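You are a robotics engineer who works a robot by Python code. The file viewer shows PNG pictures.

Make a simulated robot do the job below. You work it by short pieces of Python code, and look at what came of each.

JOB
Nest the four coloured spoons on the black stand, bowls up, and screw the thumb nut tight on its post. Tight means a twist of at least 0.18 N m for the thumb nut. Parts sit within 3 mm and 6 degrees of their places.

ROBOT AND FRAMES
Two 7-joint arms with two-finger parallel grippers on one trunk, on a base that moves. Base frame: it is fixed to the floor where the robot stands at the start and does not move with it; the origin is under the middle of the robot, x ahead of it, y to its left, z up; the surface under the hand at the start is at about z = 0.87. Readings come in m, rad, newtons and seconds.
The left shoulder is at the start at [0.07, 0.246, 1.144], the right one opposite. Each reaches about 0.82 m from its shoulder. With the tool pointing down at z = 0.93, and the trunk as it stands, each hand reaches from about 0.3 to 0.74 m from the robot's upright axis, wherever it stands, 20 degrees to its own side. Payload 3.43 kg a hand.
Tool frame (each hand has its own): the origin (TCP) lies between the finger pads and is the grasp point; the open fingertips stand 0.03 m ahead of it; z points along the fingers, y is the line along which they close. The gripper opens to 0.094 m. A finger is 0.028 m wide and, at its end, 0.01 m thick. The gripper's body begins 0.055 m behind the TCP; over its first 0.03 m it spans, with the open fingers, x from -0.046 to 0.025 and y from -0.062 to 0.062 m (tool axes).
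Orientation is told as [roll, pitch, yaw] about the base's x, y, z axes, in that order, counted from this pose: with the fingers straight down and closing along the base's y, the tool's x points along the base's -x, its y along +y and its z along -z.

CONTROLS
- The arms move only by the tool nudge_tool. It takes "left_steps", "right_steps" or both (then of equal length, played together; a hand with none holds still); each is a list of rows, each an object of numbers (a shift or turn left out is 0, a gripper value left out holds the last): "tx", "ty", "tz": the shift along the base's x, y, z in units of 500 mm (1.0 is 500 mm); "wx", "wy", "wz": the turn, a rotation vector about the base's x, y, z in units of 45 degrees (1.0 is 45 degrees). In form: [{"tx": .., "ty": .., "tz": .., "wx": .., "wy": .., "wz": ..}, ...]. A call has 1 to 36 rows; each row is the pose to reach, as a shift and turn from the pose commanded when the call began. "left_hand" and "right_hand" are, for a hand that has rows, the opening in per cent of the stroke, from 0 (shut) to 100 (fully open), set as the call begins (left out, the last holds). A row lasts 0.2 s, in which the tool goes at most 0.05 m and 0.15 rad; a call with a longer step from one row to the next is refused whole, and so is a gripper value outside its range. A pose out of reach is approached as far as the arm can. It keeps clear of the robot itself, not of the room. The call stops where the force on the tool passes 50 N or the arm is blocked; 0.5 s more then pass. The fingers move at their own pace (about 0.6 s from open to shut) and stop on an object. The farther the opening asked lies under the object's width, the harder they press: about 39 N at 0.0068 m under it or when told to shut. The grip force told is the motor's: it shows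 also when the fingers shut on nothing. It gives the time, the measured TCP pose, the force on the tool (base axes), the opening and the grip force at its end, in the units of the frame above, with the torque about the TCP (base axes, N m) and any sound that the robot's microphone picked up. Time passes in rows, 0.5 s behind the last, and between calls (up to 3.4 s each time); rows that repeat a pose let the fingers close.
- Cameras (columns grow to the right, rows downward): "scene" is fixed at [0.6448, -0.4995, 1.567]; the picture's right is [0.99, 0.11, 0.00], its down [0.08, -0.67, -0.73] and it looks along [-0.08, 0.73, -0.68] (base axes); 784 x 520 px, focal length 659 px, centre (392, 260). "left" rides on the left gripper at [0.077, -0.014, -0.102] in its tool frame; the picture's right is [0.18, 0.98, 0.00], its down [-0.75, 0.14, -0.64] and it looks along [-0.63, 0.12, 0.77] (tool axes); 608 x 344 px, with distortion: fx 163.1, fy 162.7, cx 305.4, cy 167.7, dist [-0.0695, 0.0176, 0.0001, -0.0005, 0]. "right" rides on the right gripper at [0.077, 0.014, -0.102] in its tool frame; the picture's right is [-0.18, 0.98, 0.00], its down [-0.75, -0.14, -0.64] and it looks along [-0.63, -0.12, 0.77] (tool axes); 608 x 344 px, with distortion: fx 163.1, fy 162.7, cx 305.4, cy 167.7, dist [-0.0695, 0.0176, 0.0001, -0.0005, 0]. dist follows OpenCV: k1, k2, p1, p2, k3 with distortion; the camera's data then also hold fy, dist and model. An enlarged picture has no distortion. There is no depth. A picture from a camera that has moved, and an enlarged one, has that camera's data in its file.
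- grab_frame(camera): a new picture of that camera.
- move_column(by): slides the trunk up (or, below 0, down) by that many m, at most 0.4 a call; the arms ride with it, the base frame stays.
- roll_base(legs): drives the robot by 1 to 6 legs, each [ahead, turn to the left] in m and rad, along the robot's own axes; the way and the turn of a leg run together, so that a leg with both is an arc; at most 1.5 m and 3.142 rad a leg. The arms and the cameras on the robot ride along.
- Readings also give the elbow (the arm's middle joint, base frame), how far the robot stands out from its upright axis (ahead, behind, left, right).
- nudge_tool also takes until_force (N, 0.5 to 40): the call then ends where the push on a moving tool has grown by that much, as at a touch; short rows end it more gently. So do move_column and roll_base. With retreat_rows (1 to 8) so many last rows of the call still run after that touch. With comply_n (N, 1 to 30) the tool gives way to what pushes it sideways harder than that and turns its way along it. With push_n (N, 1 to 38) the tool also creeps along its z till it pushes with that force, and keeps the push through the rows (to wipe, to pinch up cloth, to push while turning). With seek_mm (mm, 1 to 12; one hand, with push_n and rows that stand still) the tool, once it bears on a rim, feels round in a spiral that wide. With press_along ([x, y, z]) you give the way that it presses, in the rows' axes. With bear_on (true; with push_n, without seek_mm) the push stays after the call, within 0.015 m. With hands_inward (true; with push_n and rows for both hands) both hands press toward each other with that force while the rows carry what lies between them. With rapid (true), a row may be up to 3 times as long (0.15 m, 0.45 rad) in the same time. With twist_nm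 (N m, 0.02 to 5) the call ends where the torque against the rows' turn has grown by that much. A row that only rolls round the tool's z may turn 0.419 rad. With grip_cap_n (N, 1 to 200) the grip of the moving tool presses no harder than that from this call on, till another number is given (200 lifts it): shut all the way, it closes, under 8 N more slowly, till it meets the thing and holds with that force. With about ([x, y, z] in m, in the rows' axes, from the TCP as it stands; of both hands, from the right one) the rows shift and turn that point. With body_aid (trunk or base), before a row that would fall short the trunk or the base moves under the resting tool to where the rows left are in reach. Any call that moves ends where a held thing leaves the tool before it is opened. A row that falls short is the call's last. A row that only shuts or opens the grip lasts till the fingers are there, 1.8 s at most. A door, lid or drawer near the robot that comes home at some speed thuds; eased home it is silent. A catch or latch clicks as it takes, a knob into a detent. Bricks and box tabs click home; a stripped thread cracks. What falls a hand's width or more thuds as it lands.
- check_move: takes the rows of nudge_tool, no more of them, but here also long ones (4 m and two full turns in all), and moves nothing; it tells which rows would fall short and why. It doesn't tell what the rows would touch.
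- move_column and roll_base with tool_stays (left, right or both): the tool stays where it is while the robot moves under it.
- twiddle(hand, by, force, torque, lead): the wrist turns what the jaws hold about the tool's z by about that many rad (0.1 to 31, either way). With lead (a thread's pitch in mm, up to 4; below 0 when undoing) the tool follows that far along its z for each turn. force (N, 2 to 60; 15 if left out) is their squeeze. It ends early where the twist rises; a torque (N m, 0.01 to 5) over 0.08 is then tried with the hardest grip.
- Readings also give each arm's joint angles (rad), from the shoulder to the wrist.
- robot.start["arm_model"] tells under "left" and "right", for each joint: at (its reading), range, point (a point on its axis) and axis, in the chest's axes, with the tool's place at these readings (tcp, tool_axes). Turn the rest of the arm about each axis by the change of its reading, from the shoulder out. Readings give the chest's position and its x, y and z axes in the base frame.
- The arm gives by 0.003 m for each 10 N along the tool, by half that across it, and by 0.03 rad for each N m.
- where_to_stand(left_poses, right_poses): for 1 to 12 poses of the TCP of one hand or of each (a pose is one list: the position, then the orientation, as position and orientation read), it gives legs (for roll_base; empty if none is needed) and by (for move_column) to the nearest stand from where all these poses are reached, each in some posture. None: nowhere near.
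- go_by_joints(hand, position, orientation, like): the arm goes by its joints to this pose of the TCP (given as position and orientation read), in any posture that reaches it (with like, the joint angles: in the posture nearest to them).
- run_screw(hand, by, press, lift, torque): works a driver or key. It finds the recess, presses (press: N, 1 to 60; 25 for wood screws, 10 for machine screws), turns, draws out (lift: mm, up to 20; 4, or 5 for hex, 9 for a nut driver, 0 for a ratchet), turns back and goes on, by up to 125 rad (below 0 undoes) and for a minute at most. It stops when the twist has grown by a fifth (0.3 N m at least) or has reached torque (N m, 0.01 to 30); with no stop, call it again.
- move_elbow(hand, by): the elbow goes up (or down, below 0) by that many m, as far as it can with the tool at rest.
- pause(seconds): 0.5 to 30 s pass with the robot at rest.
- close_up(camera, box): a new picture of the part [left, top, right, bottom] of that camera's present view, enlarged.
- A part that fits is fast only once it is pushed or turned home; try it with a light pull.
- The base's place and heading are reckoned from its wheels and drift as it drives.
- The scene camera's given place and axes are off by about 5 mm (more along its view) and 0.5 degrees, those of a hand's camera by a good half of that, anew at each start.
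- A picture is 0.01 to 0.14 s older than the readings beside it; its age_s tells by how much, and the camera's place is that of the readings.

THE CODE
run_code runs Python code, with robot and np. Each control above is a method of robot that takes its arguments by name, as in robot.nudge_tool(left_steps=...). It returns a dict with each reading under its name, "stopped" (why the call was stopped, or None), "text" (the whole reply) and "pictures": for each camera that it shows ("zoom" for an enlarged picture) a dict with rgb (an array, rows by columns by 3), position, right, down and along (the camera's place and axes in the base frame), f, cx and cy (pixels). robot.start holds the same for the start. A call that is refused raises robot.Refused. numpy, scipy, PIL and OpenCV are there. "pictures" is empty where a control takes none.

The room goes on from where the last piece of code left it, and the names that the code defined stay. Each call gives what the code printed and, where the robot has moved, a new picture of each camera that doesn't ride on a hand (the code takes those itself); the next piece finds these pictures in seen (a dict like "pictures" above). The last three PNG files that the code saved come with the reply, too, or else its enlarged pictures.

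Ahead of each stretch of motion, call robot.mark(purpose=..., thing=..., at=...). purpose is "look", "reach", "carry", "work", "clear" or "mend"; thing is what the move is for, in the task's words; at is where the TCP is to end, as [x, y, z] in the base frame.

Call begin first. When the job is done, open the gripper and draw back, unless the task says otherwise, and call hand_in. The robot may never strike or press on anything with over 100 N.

Request:
begin()

```text
The code runs in /workdir/runs/start0.
clock: 0.0
left_position: [0.5097, 0.2871, 1.1979]
left_orientation: [0.001, 0.0, 0.0]
left_contact_force: [-0.3, 0.5, -0.2]
left_torque: [-0.03, 0.0, 0.0]
left_width: 0.094
left_gripper_force: 0.2
left_joint angles: [2.813, 0.45, 0.353, 1.47, 0.044, -1.81, 0.836]
left_elbow: [0.1822, 0.3632, 1.3869]
right_position: [0.4834, -0.0658, 1.1852]
right_orientation: [-0.002, 0.0, -0.003]
right_contact_force: [0.1, 0.5, 0.8]
right_torque: [-0.06, 0.01, -0.01]
right_width: 0.0939
right_gripper_force: 0.0
right_joint angles: [2.492, 0.307, 1.011, 1.447, 1.847, 1.88, -2.869]
right_elbow: [0.257, -0.3075, 1.3605]
trunk travel left (down, up): [-0.724, 0.116]
robot x, y, heading: [0.001, 0.0002, 0.002]
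stands out: [0.569, 0.272, 0.436, 0.387]
chest position: [0.0003, 0.0003, 1.144]
chest axes: [[1.0, 0.0, -0.0001], [0.0, 1.0, -0.0001], [0.0001, 0.0001, 1.0]]
at 0 s; pictures: scene
```

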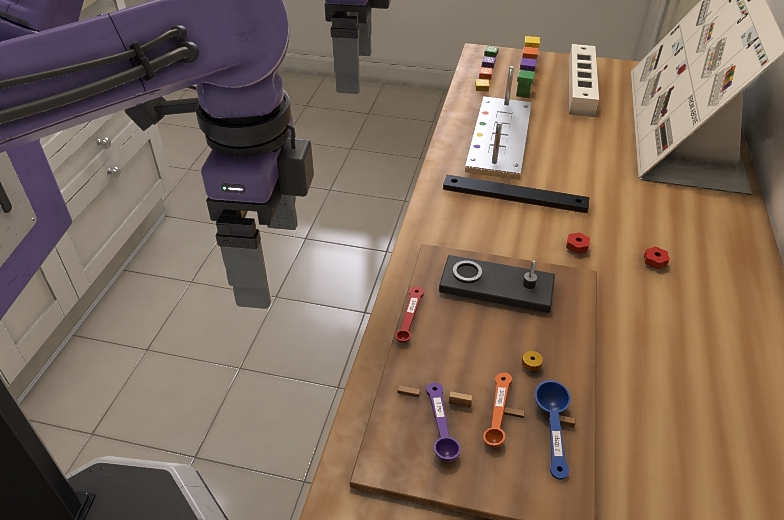

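```python
import numpy as np, cv2
from PIL import Image
print(robot.start.keys())
print(robot.start['arm_model'])
p=robot.start['pictures']['scene']
print({k:v for k,v in p.items() if k!='rgb'})
def save(p,name):
    Image.fromarray(p['rgb']).save(name)
z1=robot.close_up(camera='scene',box=[340,230,620,500])
print(z1['text'])
z1=z1['pictures']['zoom']; print({k:v for k,v in z1.items() if k!='rgb'}, z1['rgb'].shape)
save(z1,'z1.png')
z2=robot.close_up(camera='scene',box=[430,235,570,330])['pictures']['zoom']; save(z2,'z2.png')
z3=robot.close_up(camera='scene',box=[620,0,784,200])['pictures']['zoom']; save(z3,'z3.png')
```

```text
dict_keys(['stopped', 'text', 'clock', 'left_position', 'left_orientation', 'left_contact_force', 'left_torque', 'left_width', 'left_gripper_force', 'left_joint angles', 'left_elbow', 'right_position', 'right_orientation', 'right_contact_force', 'right_torque', 'right_width', 'right_gripper_force', 'right_joint angles', 'right_elbow', 'trunk travel left (down, up)', 'robot x, y, heading', 'stands out', 'chest position', 'chest axes', 'pictures', 'arm_model'])
{'left': {'at': [2.81365, 0.45082, 0.35325, 1.46887, 0.04381, -1.81043, 0.83654], 'range': [[-1.15192, 2.96706], [-0.40143, 2.56563], [-2.56563, 2.56563], [0.03491, 2.51327], [-2.86234, 2.86234], [-2.86234, 2.86234], [-3.00197, 3.00197]], 'point': [[0.0698, 0.177, 0.0001], [0.0698, 0.2462, 0.0001], [0.095, 0.284, 0.0741], [0.1815, 0.3631, 0.2421], [0.2901, 0.3485, 0.2601], [0.5088, 0.2881, 0.2438], [0.5088, 0.2881, 0.1888]], 'axis': [[0.0, -1.0, -0.0001], [-0.9468, 0.0, 0.3219], [-0.2897, -0.4356, -0.8522], [0.196, 0.8445, -0.4983], [-0.9615, 0.2654, 0.0717], [-0.6431, -0.5802, 0.4998], [-0.0005, -0.0001, 1.0]], 'slides': [False, False, False, False, False, False, False], 'tcp': [0.5089, 0.2881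, 0.0538], 'tool_axes': [[-1.0, 0.0001, -0.0005], [0.0001, 1.0, 0.0001], [0.0005, 0.0001, -1.0]]}, 'right': {'at': [2.49233, 0.307, 1.01107, 1.44635, 1.84726, 1.87885, -2.86984], 'range': [[-1.15192, 2.96706], [-0.40143, 2.56563], [-2.56563, 2.56563], [0.03491, 2.51327], [-2.86234, 2.86234], [-2.86234, 2.86234], [-3.00197, 3.00197]], 'point': [[0.0698, -0.1772, 0.0001], [0.0698, -0.2464, 0.0001], [0.1199, -0.2726, 0.066], [0.2538, -0.3099, 0.2164], [0.3377, -0.24, 0.2369], [0.4843, -0.0663, 0.2319], [0.4844, -0.0662, 0.1769]], 'axis': [[0.0, -1.0, -0.0001], [0.7966, 0.0, -0.6045], [0.5763, -0.3023, 0.7593], [-0.578, 0.5061, 0.6401], [0.6448, 0.764, -0.0219], [-0.2307, 0.8351, -0.4994], [0.0003, 0.001, -1.0]], 'slides': [False, False, False, False, False, False, False], 'tcp': [0.4844, -0.0661, 0.0419], 'tool_axes': [[-1.0, 0.0019, -0.0003], [0.0019, 1.0, 0.001], [0.0003, 0.001, -1.0]]}}
{'position': array([ 0.6448, -0.4995,  1.567 ]), 'right': array([0.9935, 0.114 , 0.    ]), 'down': array([ 0.0773, -0.6738, -0.7348]), 'along': array([-0.0838,  0.73  , -0.6782]), 'f': 658.7, 'cx': 392.0, 'cy': 260.0, 'age_s': 0.099}
1.93 times; it has an f, cx and cy of its own
{'position': array([ 0.6448, -0.4995,  1.567 ]), 'right': array([0.9935, 0.114 , 0.    ]), 'down': array([ 0.0773, -0.6738, -0.7348]), 'along': array([-0.0838,  0.73  , -0.6782]), 'f': 1268.6, 'cx': 222.5, 'cy': 57.8, 'age_s': 0.099} (520, 784, 3)
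at 0 s; pictures: z1.png, z2.png, z3.png
```

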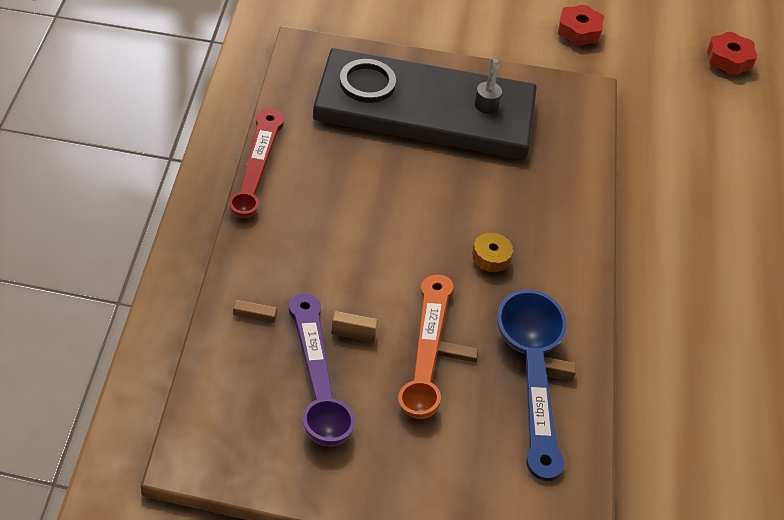

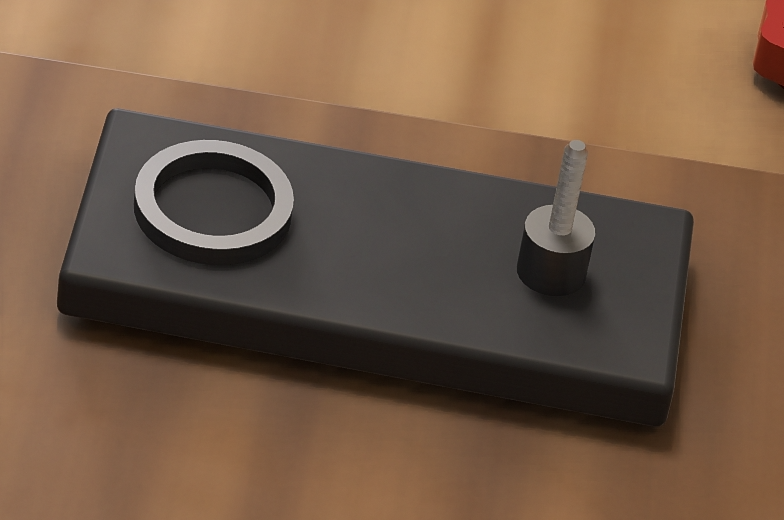

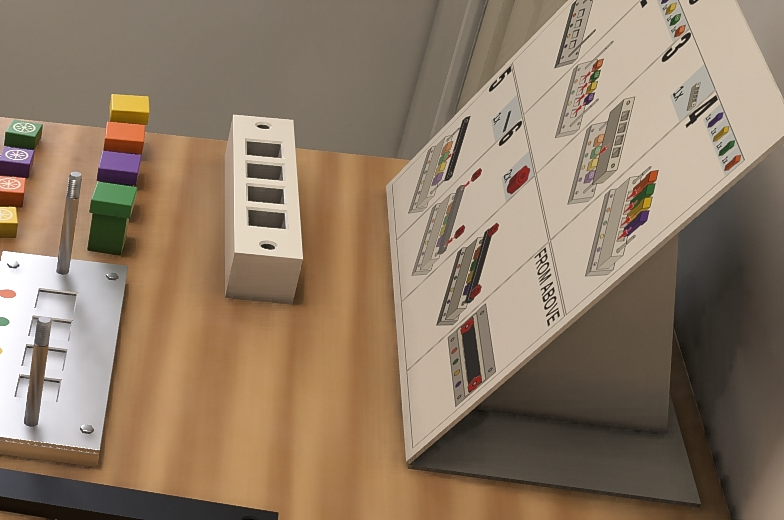

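```python
Z={}
for n,b in dict(a=[385,365,490,470],b=[470,340,600,485],c=[375,275,450,355]).items():
    Z[n]=robot.close_up(camera='scene',box=b)['pictures']['zoom']; save(Z[n],f'z{n}.png')
    print(n,Z[n]['f'],Z[n]['cx'],Z[n]['cy'])
```

```text
a 3262.1 166.7 -520.0
b 2362.2 -120.8 -286.9
c 4281.5 258.8 -97.5
at 0 s; pictures: za.png, zb.png, zc.png
```

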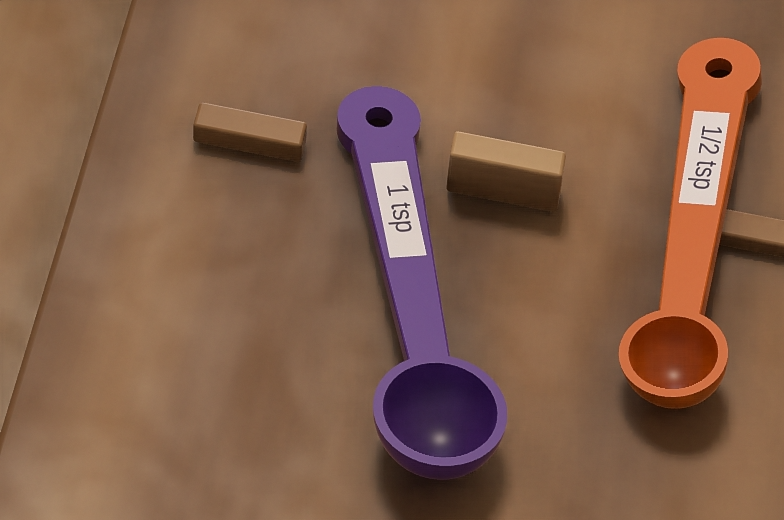

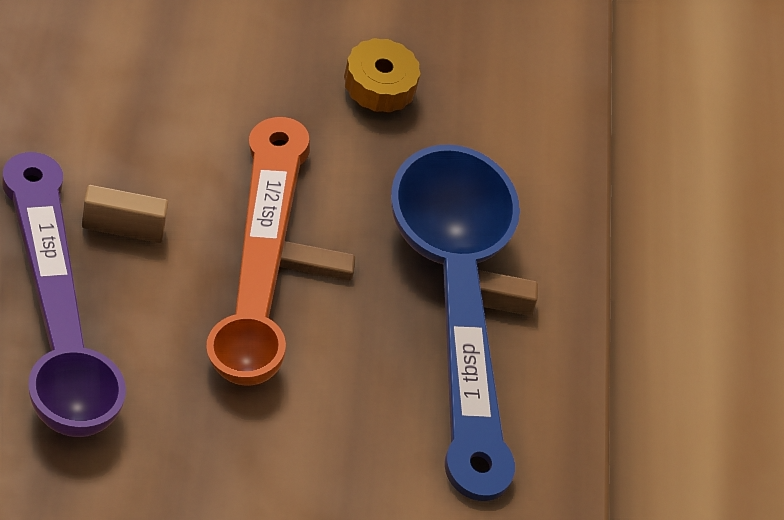

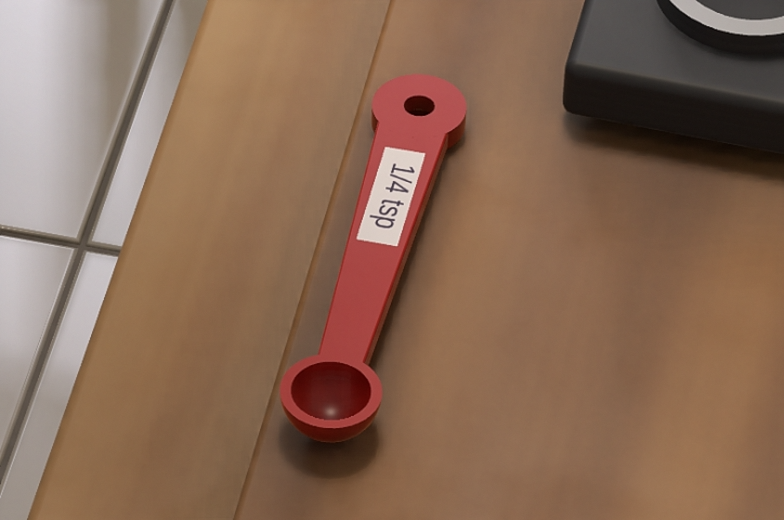

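```python
R0=robot.grab_frame(camera='right')['pictures']['right']; L0=robot.grab_frame(camera='left')['pictures']['left']
print({k:v for k,v in R0.items() if k!='rgb'});print({k:v for k,v in L0.items() if k!='rgb'})
def save2(p,name,s=2):
    Image.fromarray(cv2.resize(p['rgb'],None,fx=s,fy=s,interpolation=cv2.INTER_CUBIC)).save(name)
save2(R0,'r0.png');save2(L0,'l0.png')
```

```text
{'position': array([ 0.4074, -0.0519,  1.2872]), 'right': array([ 1.864e-01,  9.825e-01, -5.000e-04]), 'down': array([ 0.7523, -0.1424,  0.6432]), 'along': array([ 0.6318, -0.1203, -0.7657]), 'f': 163.1, 'cx': 305.4, 'cy': 167.7, 'fy': 162.7, 'dist': array([-0.0695,  0.0176,  0.0001, -0.0005,  0.    ]), 'model': 'radial', 'age_s': 0.022}
{'position': array([0.4309, 0.2747, 1.2992]), 'right': array([-1.844e-01,  9.828e-01, -1.000e-04]), 'down': array([0.754 , 0.1415, 0.6415]), 'along': array([ 0.6305,  0.1182, -0.7672]), 'f': 163.1, 'cx': 305.4, 'cy': 167.7, 'fy': 162.7, 'dist': array([-0.0695,  0.0176,  0.0001, -0.0005,  0.    ]), 'model': 'radial', 'age_s': 0.039}
at 0 s; pictures: r0.png, l0.png
```

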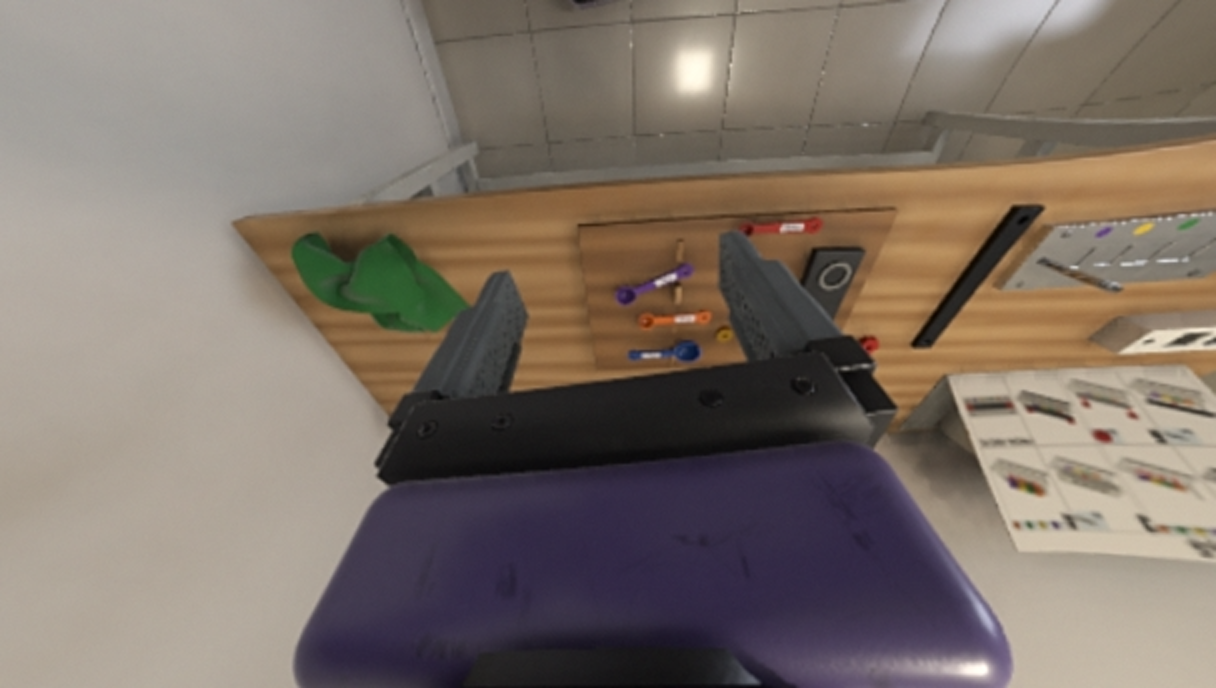

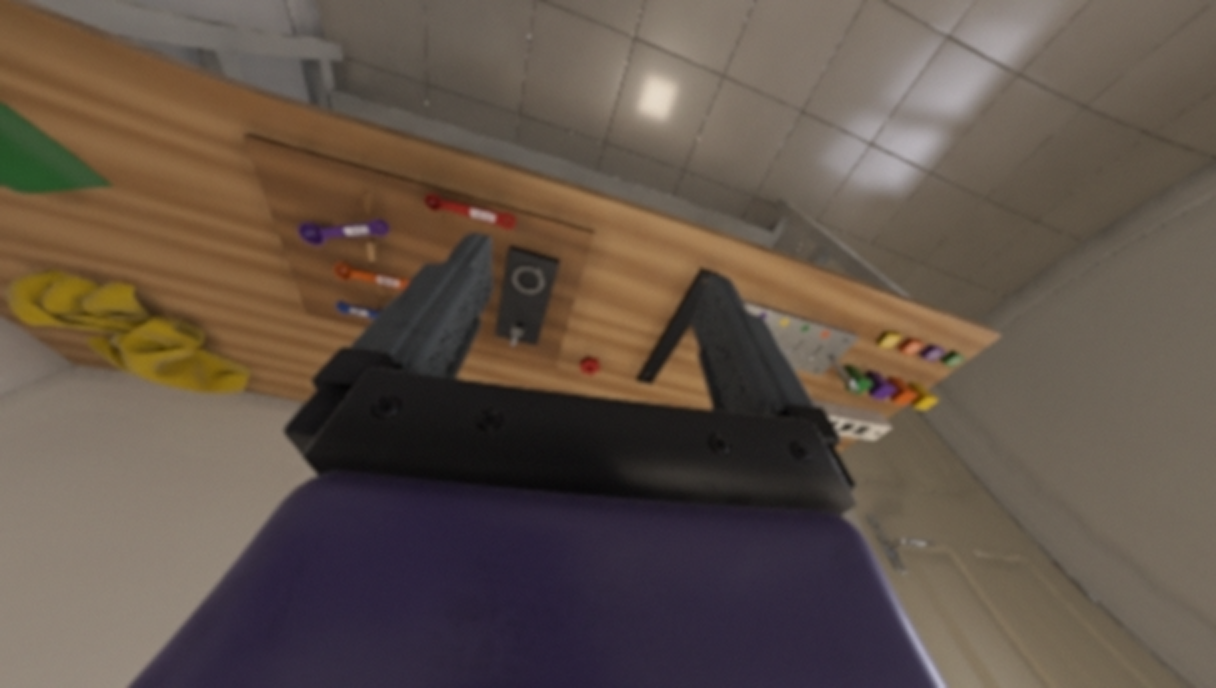

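```python
def zoom(cam,box):
    return robot.close_up(camera=cam,box=[float(x) for x in box])['pictures']['zoom']
def info(p): return {k:(np.round(v,4) if not isinstance(v,str) else v) for k,v in p.items() if k!='rgb'}
Z['ra']=zoom('right',[285,122,385,190]); save2(Z['ra'],'ra.png'); print(info(Z['ra']),Z['ra']['rgb'].shape)
Z['rb']=zoom('right',[355,100,455,160]); save2(Z['rb'],'rb.png'); print(info(Z['rb']))
Z['la']=zoom('left',[200,95,310,180]); save2(Z['la'],'la.png'); print(info(Z['la']))
```

```text
{'position': array([ 0.4074, -0.0519,  1.2872]), 'right': array([ 1.864e-01,  9.825e-01, -5.000e-04]), 'down': array([ 0.7523, -0.1424,  0.6432]), 'along': array([ 0.6318, -0.1203, -0.7657]), 'f': np.float64(809.8), 'cx': np.float64(152.7), 'cy': np.float64(232.4), 'age_s': np.float64(0.022)} (346, 608, 3)
{'position': array([ 0.4074, -0.0519,  1.2872]), 'right': array([ 1.864e-01,  9.825e-01, -5.000e-04]), 'down': array([ 0.7523, -0.1424,  0.6432]), 'along': array([ 0.6318, -0.1203, -0.7657]), 'f': np.float64(877.6), 'cx': np.float64(-257.9), 'cy': np.float64(387.5), 'age_s': np.float64(0.022)}
{'position': array([0.4309, 0.2747, 1.2992]), 'right': array([-1.844e-01,  9.828e-01, -1.000e-04]), 'down': array([0.754 , 0.1415, 0.6415]), 'along': array([ 0.6305,  0.1182, -0.7672]), 'f': np.float64(637.6), 'cx': np.float64(508.7), 'cy': np.float64(296.0), 'age_s': np.float64(0.039)}
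at 0 s; pictures: ra.png, rb.png, la.png
```

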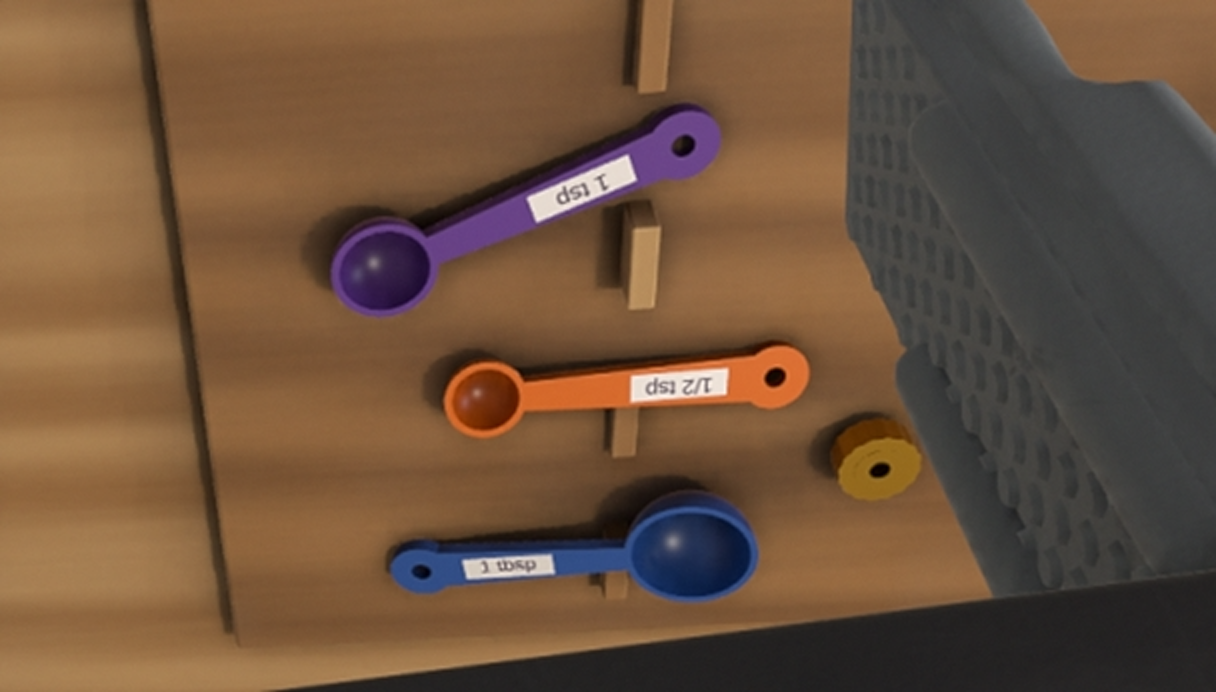

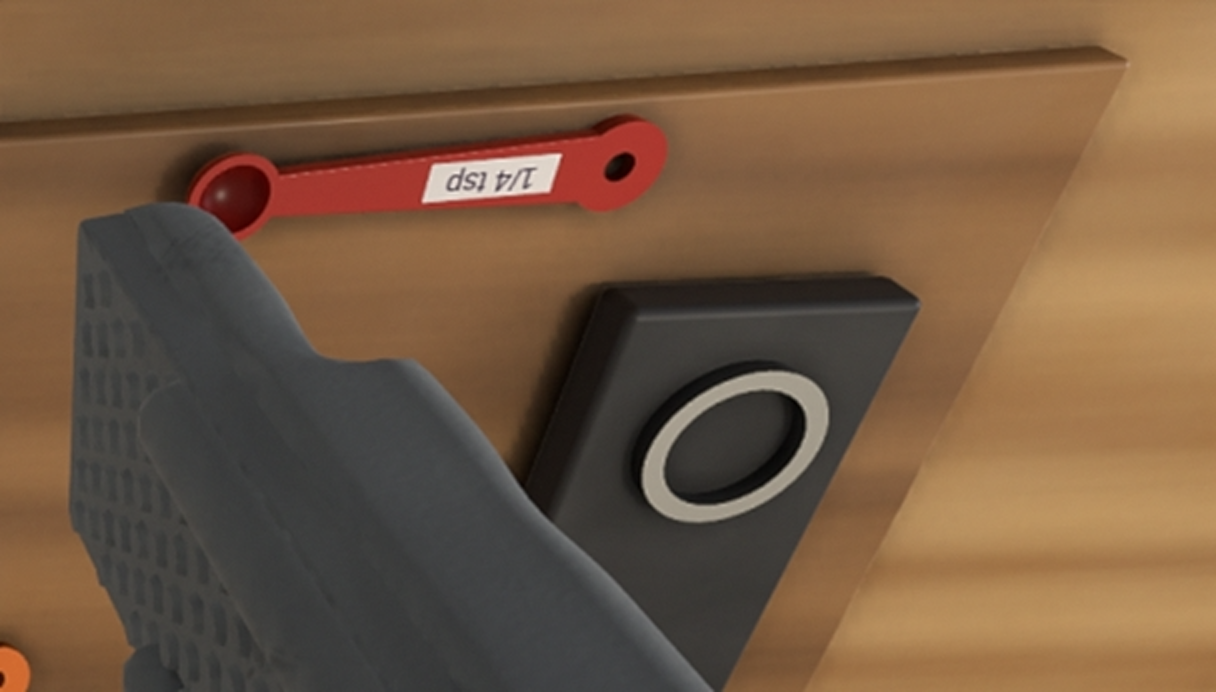

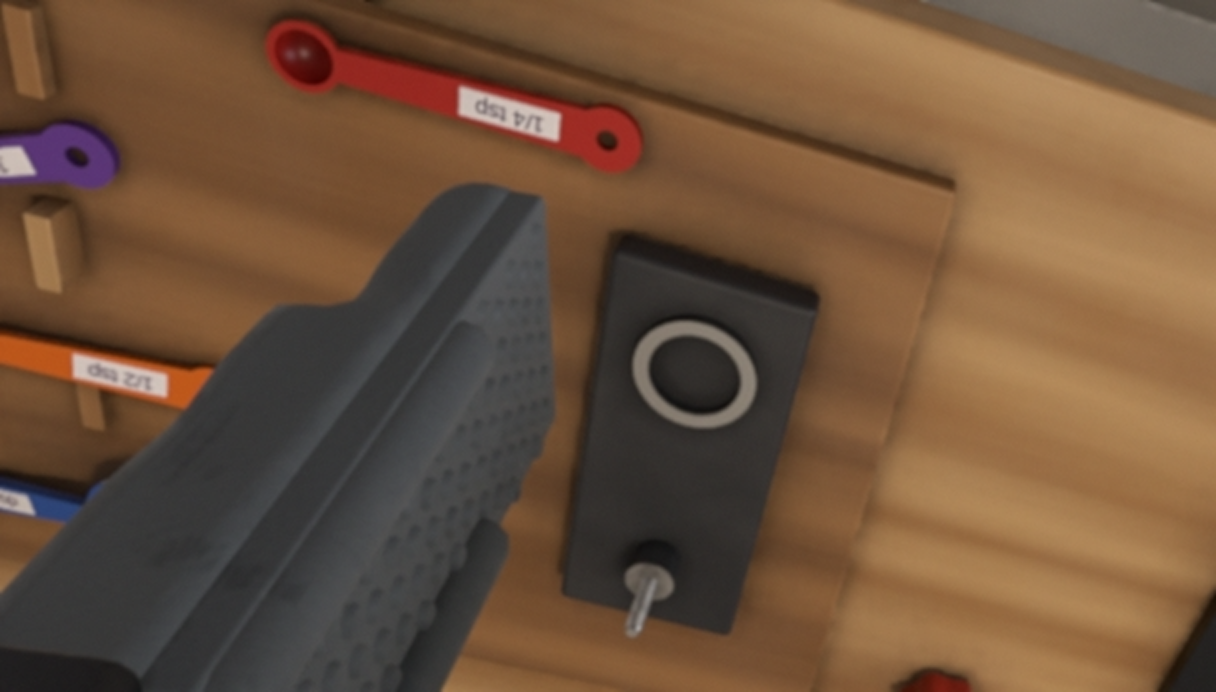

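```python
Z['s1']=z1;Z['s2']=z2
def ray(p,u,v):
    if 'dist' in p:
        K=np.array([[p['f'],0,p['cx']],[0,p['fy'],p['cy']],[0,0,1.]])
        x,y=cv2.undistortPoints(np.array([[[u,v]]],float),K,np.array(p['dist']))[0,0]
    else:
        x=(u-p['cx'])/p['f'];y=(v-p['cy'])/p['f']
    d=x*np.array(p['right'])+y*np.array(p['down'])+np.array(p['along'])
    return np.array(p['position']),d/np.linalg.norm(d)
def proj(p,X):
    X=np.asarray(X,float);d=X-np.array(p['position'])
    M=np.array([p['right'],p['down'],p['along']]).T
    c=np.linalg.solve(M,d.T).T
    return np.stack([c[...,0]/c[...,2]*p['f']+p['cx'],c[...,1]/c[...,2]*p['f']+p['cy']],-1)
def onz(p,u,v,z):
    o,d=ray(p,u,v);return o+d*(z-o[2])/d[2]
def tri(obs):
    A=np.zeros((3,3));b=np.zeros(3);R=[]
    for p,u,v in obs:
        o,d=ray(p,u,v);P=np.eye(3)-np.outer(d,d);A+=P;b+=P@o;R.append((o,P))
    X=np.linalg.solve(A,b)
    return X,[round(1000*np.linalg.norm(P@(X-o)),1) for o,P in R]
def h(n,u,v): return (Z[n],(u-.5)/2,(v-.5)/2)
def s(n,u,v): return (Z[n],u,v)
OB=dict(
 purple_hole=[s('a',379,116.5),h('ra',683,145)],
 purple_bowl=[s('a',440,410),h('ra',382,271)],
 orange_hole=[s('a',718.5,67.5),h('ra',775,377)],
 orange_bowl=[s('a',673,353),h('ra',483,400)],
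 blue_hole=[s('b',481,462),h('ra',421,571)],
 blue_bowl=[s('b',455.5,201),h('ra',692,552)],
 nut=[s('b',384,65.5),h('ra',879.5,470)],
 red_hole=[s('c',419,105),h('rb',619,167),h('la',608,140)],
 red_bowl=[s('c',330.5,391),h('rb',232,198),h('la',302,56)],
 ring=[s('s2',214,194),h('rb',735,446),h('la',694,374)],
 post_top=[s('s2',577,146),h('la',632,632)],
 post_base=[s('s2',560,229),h('la',649,582)],
 board_corner=[s('s1',280,27),h('rb',1128,63),h('la',954,191)],
)
for k,o in OB.items():
    X,r=tri(o);print(k,np.round(X,4),r)
```

```text
purple_hole [0.6432 0.0079 0.8828] [np.float64(2.9), np.float64(2.9)]
purple_bowl [ 0.6631 -0.0804  0.8914] [np.float64(2.9), np.float64(2.9)]
orange_hole [0.7292 0.0326 0.8841] [np.float64(2.8), np.float64(2.8)]
orange_bowl [ 0.7172 -0.0573  0.8892] [np.float64(2.8), np.float64(2.8)]
blue_hole [ 0.7924 -0.087   0.8825] [np.float64(2.9), np.float64(2.9)]
blue_bowl [0.7874 0.003  0.8965] [np.float64(2.6), np.float64(2.6)]
nut [0.7662 0.0633 0.8926] [np.float64(2.7), np.float64(2.7)]
red_hole [0.6047 0.1727 0.8882] [np.float64(2.6), np.float64(2.6), np.float64(0.7)]
red_bowl [0.5934 0.0832 0.8935] [np.float64(2.9), np.float64(3.5), np.float64(1.3)]
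ring [0.6752 0.2056 0.9061] [np.float64(2.5), np.float64(2.6), np.float64(1.3)]
post_top [0.7655 0.1913 0.9446] [np.float64(1.7), np.float64(1.7)]
post_base [0.7654 0.1911 0.9154] [np.float64(1.8), np.float64(1.8)]
board_corner [0.6039 0.2849 0.8808] [np.float64(2.7), np.float64(2.1), np.float64(0.7)]
at 0 s; pictures: none, as the robot has not moved
```

```python
S0=robot.start['pictures']['scene']
Z['fing']=zoom('scene',[170,150,340,320]); save(Z['fing'],'fing.png')
Z['rt']=zoom('right',[160,0,520,130]); save2(Z['rt'],'rt.png')
Z['lt']=zoom('left',[100,0,460,150]); save2(Z['lt'],'lt.png')
for uv in [(300,520),(465,43),(390,255)]: print('edge',onz(S0,*uv,0.87))
for z in (0.2,0.25,0.3,0.35): print(z,onz(S0,235,520,z),onz(S0,192,465,z),onz(S0,100,458,z))
def P(x,y,z,yaw): return [x,y,z,0,0,np.radians(yaw)]
print(robot.where_to_stand(left_poses=[P(.791,-.06,.91,-87),P(.74,.195,.94,-9),P(.74,.195,1.0,-9),P(.65,-.02,.91,103),P(.726,.005,.91,82),P(.6,.145,.91,83),P(.766,.063,.91,0)])['text'])
print(robot.where_to_stand(right_poses=[P(.791,-.06,.91,93),P(.74,.195,.94,171),P(.74,.195,1.0,171),P(.65,-.02,.91,-77),P(.726,.005,.91,-98),P(.6,.145,.91,-97),P(.766,.063,.91,-120)])['text'])
```

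```text
edge [ 0.50655035 -0.17691618  0.87      ]
edge [0.6461401  1.04208695 0.87      ]
edge [0.55422896 0.26189848 0.87      ]
0.2 [0.23524215 0.11728914 0.2       ] [0.10004393 0.23260492 0.2       ] [-0.11691609  0.22564156  0.2       ]
0.25 [0.25022232 0.09472919 0.25      ] [0.11996917 0.20582713 0.25      ] [-0.08905522  0.19911846  0.25      ]
0.3 [0.26520249 0.07216923 0.3       ] [0.13989441 0.17904933 0.3       ] [-0.06119436  0.17259536  0.3       ]
0.35 [0.28018266 0.04960928 0.35      ] [0.15981965 0.15227154 0.35      ] [-0.03333349  0.14607226  0.35      ]
legs: [[0.0, -0.785], [0.3182, 0.0], [0.0, 0.785]]
by: 0.0
legs: [[0.0, 0.785], [0.3182, 0.0], [0.0, -0.785]]
by: 0.0
at 0 s; pictures: scene, fing.png, rt.png, lt.png
```

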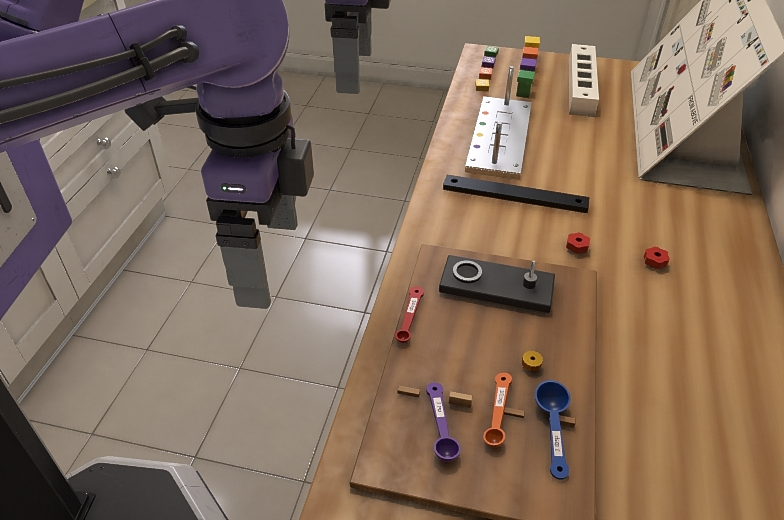

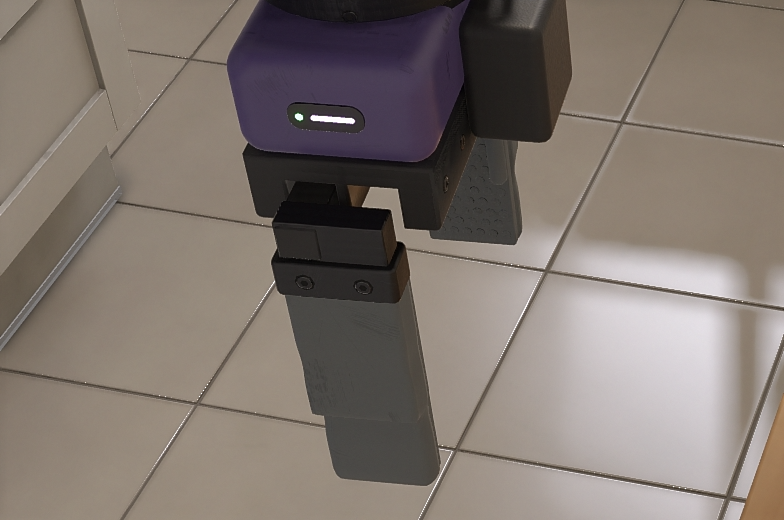

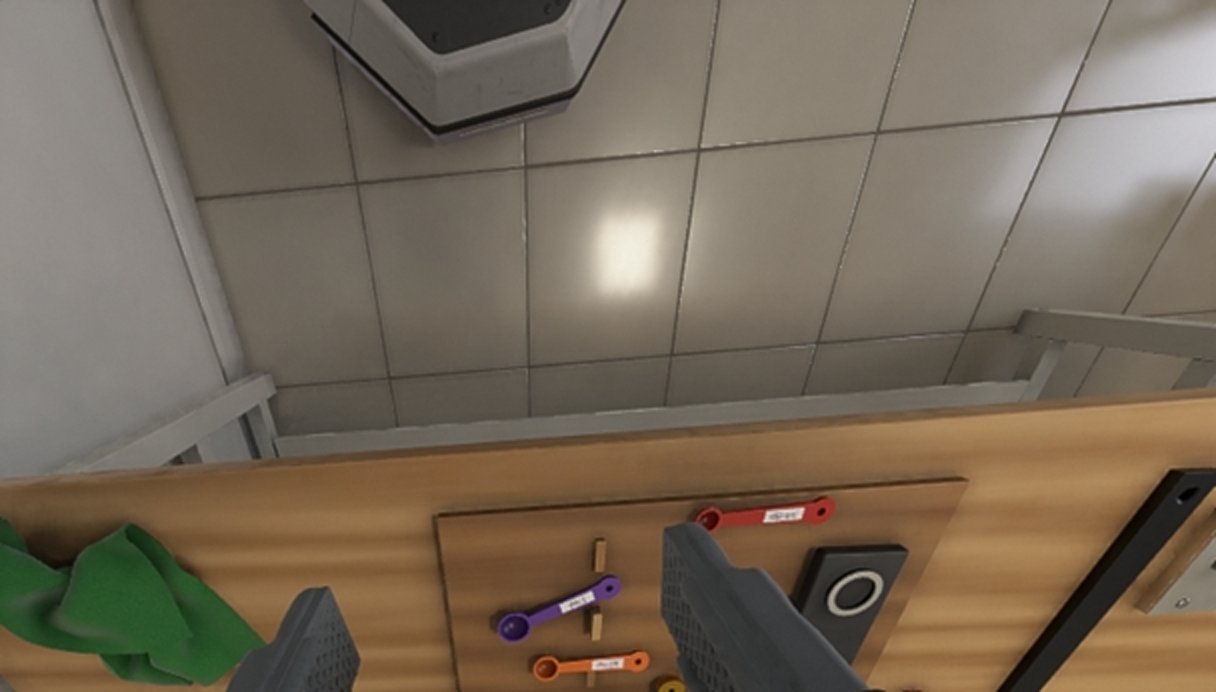

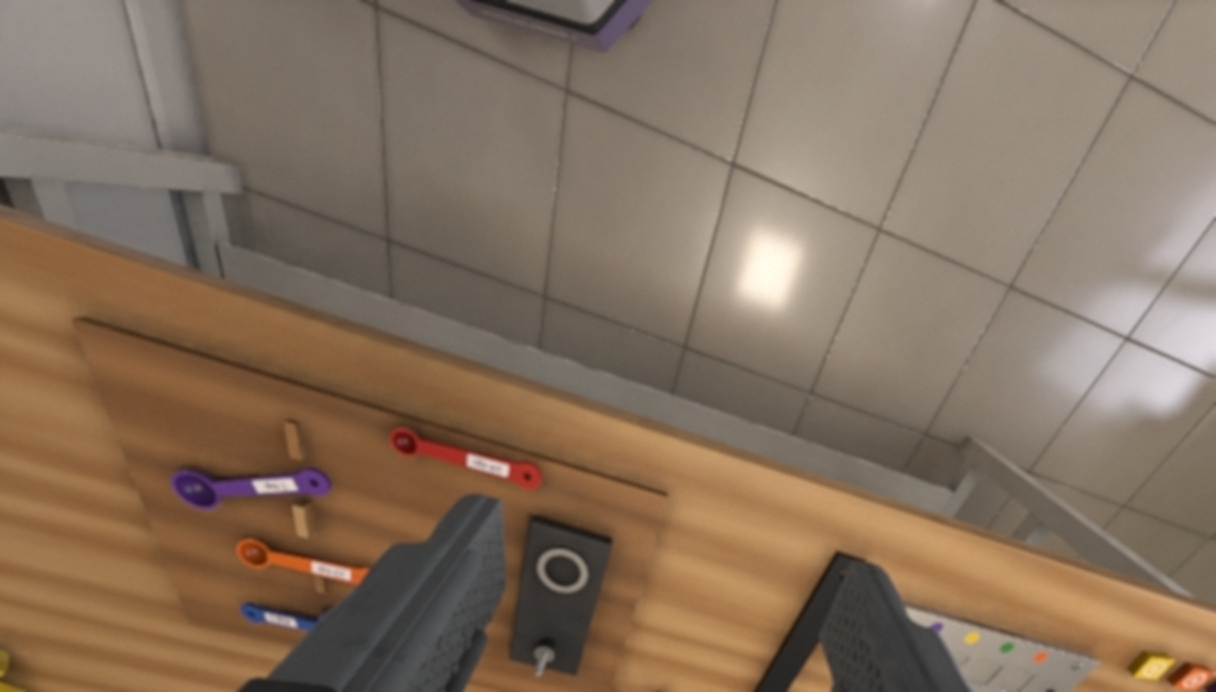

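```python
from scipy.spatial.transform import Rotation as Rot, Slerp
from scipy.optimize import least_squares
AM=robot.start['arm_model']
R_DOWN=np.diag([-1.,1,-1])
def Rtool(o): return Rot.from_euler('xyz',o).as_matrix()@R_DOWN
def fk(side,q,all=False):
    m=AM[side];R=np.eye(3);t=np.zeros(3);pts=[]
    for i in range(7):
        a=np.array(m['axis'][i]);a/=np.linalg.norm(a);p=np.array(m['point'][i])
        pts.append(R@p+t)
        Ri=Rot.from_rotvec(a*(q[i]-m['at'][i])).as_matrix();ti=p-Ri@p
        t=R@ti+t;R=R@Ri
    out=(R@np.array(m['tcp'])+t,R@np.array(m['tool_axes']).T)
    return out+(np.array(pts),) if all else out
def ik(side,pos,R,q0,base=(0,0,0),cz=1.144,w=0.003):
    Rb=Rot.from_euler('z',base[2]).as_matrix()
    pl=Rb.T@(np.array(pos)-np.array([base[0],base[1],cz]));Rl=Rb.T@R
    rg=np.array(AM[side]['range'])
    def f(q):
        p,Rq=fk(side,q)
        return np.r_[p-pl,0.2*Rot.from_matrix(Rq@Rl.T).as_rotvec(),w*(q-q0)]
    r=least_squares(f,np.clip(q0,rg[:,0]+.03,rg[:,1]-.03),bounds=(rg[:,0]+.02,rg[:,1]-.02))
    return r.x,np.linalg.norm(r.fun[:6])
print('base front',onz(Z['rt'],437/2,143/2,0.03),onz(Z['rt'],566/2,108/2,0.03))
print('bar',tri([h('rt',278,440),h('lt',220,245)]),tri([h('rt',1030,382),h('lt',950,490)]))
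seq=[('blue',(.791,-.061,.91),-87,9),('st',(.74,.195,.95),-9,0),('sthi',(.74,.195,1.02),-9,0),('pur',(.65,-.02,.91),103,5),('or',(.726,.005,.91),82,4),('red',(.6,.145,.91),83,3),('nut',(.766,.063,.91),0,0),('post',(.766,.191,.98),0,0)]
for base in [(0.2,0,0),(0.23,0,0),(0.22,-0.015,-0.13),(0.2,-0.03,-0.3)]:
    print(base);q=np.array(AM['left']['at'])
    for n,p_,yaw,pt in seq:
        q0=np.array(AM['left']['at']);q0[6]+=np.radians(yaw)
        q,e=ik('left',p_,Rtool([0,np.radians(pt),np.radians(yaw)]),q0,base)
        print('  ',n,np.round(q,2),round(e,4))
```

```text
base front [ 0.24464369 -0.11219039  0.03      ] [0.24568998 0.10566569 0.03      ]
bar (array([ 0.60642871, -0.53609692,  0.14522233]), [np.float64(1.3), np.float64(1.3)]) (array([0.78026047, 0.94407619, 0.13879854]), [np.float64(3.3), np.float64(3.3)])
(0.2, 0, 0)
   blue [ 1.65 -0.38  0.93  0.45 -0.48 -1.78 -0.21] 0.0016
   st [ 2.37  0.27  0.38  1.63 -0.3  -1.06  0.62] 0.0001
   sthi [ 2.49  0.29  0.41  1.6  -0.2  -1.25  0.66] 0.0001
   pur [ 2.39 -0.21  0.57  1.72 -0.11 -0.75  2.78] 0.0001
   or [ 2.21 -0.15  0.52  1.41 -0.09 -0.98  2.36] 0.0001
   red [ 2.57  0.16  0.36  2.17 -0.4  -0.61  2.32] 0.0001
   nut [ 2.15 -0.07  0.46  1.32 -0.14 -1.08  0.89] 0.0
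   post [ 2.35  0.24  0.41  1.49 -0.21 -1.19  0.77] 0.0001
(0.23, 0, 0)
   blue [ 1.9  -0.38  0.62  0.8  -0.18 -1.53 -0.26] 0.0002
   st [ 2.44  0.3   0.37  1.77 -0.35 -1.    0.66] 0.0001
   sthi [ 2.57  0.33  0.4   1.74 -0.24 -1.2   0.69] 0.0001
   pur [ 2.46 -0.22  0.6   1.83 -0.1  -0.68  2.8 ] 0.0001
   or [ 2.28 -0.14  0.53  1.56 -0.11 -0.9   2.38] 0.0001
   red [ 2.63  0.13  0.35  2.28 -0.39 -0.54  2.32] 0.0002
   nut [ 2.23 -0.06  0.47  1.47 -0.18 -0.99  0.91] 0.0001
   post [ 2.43  0.28  0.4   1.64 -0.26 -1.13  0.8 ] 0.0001
(0.22, -0.015, -0.13)
   blue [ 2.07 -0.27  0.41  1.08 -0.04 -1.32 -0.37] 0.0001
   st [ 2.55  0.47  0.22  1.87 -0.45 -0.99  0.68] 0.0001
   sthi [ 2.69  0.49  0.25  1.85 -0.33 -1.2   0.71] 0.0001
   pur [ 2.51 -0.1   0.48  1.96 -0.14 -0.61  2.78] 0.0001
   or [ 2.34  0.02  0.43  1.71 -0.18 -0.82  2.37] 0.0001
   red [ 2.72  0.23  0.16  2.38 -0.44 -0.49  2.29] 0.0002
   nut [ 2.3   0.11  0.37  1.62 -0.25 -0.93  0.91] 0.0001
   post [ 2.54  0.46  0.26  1.75 -0.35 -1.12  0.82] 0.0001
(0.2, -0.03, -0.3)
   blue [ 2.17 -0.04  0.33  1.31 -0.12 -1.19 -0.39] 0.0
   st [ 2.74  0.67 -0.03  1.95 -0.55 -1.01  0.69] 0.0001
   sthi [ 2.9   0.66 -0.02  1.93 -0.41 -1.23  0.71] 0.0001
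   pur [ 2.57  0.06  0.3   2.1  -0.2  -0.54  2.75] 0.0001
   or [ 2.43  0.22  0.27  1.85 -0.26 -0.76  2.36] 0.0001
   red [ 2.84  0.34 -0.13  2.46 -0.51 -0.46  2.22] 0.0002
   nut [ 2.4   0.33  0.21  1.75 -0.35 -0.88  0.91] 0.0001
   post [ 2.72  0.66  0.03  1.84 -0.46 -1.14  0.84] 0.0001
at 0 s; pictures: none, as the robot has not moved
```

```python
print('wall',onz(Z['rt'],197/2,200/2,0),onz(Z['rt'],115/2,0,0),onz(Z['rt'],250/2,360/2,0))
q,e=ik('right',(0.33,-0.22,1.06),Rtool([0,0,0]),np.array(AM['right']['at']));print(q,e,fk('right',q,True)[2]+[0,0,1.144])
print(robot.check_move(right_steps=[dict(tx=(0.33-0.4844)/.5,ty=(-0.22+0.066)/.5,tz=(1.06-1.186)/.5)])['text'])
def zc(cam,u,v,k=6):
    W,H=(784,520) if cam=='scene' else (608,344)
    w,hh=W/k/2,H/k/2
    return zoom(cam,[u-w,v-hh,u+w,v+hh])
for n,(u,v) in dict(stand=(497,283),red=(412,314),purple=(440,422),orange=(500,410),bluebowl=(553,410),bluehole=(557,445),nut=(533,360)).items():
    Z['S_'+n]=zc('scene',u,v);print(n,Z['S_'+n]['f'])
save(Z['S_nut'],'a.png');save(Z['S_bluehole'],'b.png');save(Z['S_orange'],'c.png')
```

```text
wall [ 0.22871408 -0.56089373  0.        ] [ 0.00090675 -0.56279372  0.        ] [ 0.47578095 -0.58517159  0.        ]
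[ 2.73943043  1.13123974  0.7690244   2.40830166  1.52273463  1.78440488
 -2.63327488] 0.00010726066950994595 [[ 0.0698     -0.1772      1.1441    ]
 [ 0.06979831 -0.2464      1.14409979]
 [ 0.08433646 -0.32495769  1.17810849]
 [ 0.14498468 -0.49956421  1.26628453]
 [ 0.22012868 -0.41784605  1.27086628]
 [ 0.33008883 -0.21995042  1.25002563]
 [ 0.33014077 -0.21989698  1.1950255 ]]
every row is in reach
stand 3954.2
red 3954.2
purple 3954.2
orange 3954.2
bluebowl 3954.2
bluehole 3954.2
nut 3954.2
at 0 s; pictures: scene, a.png, b.png, c.png
```

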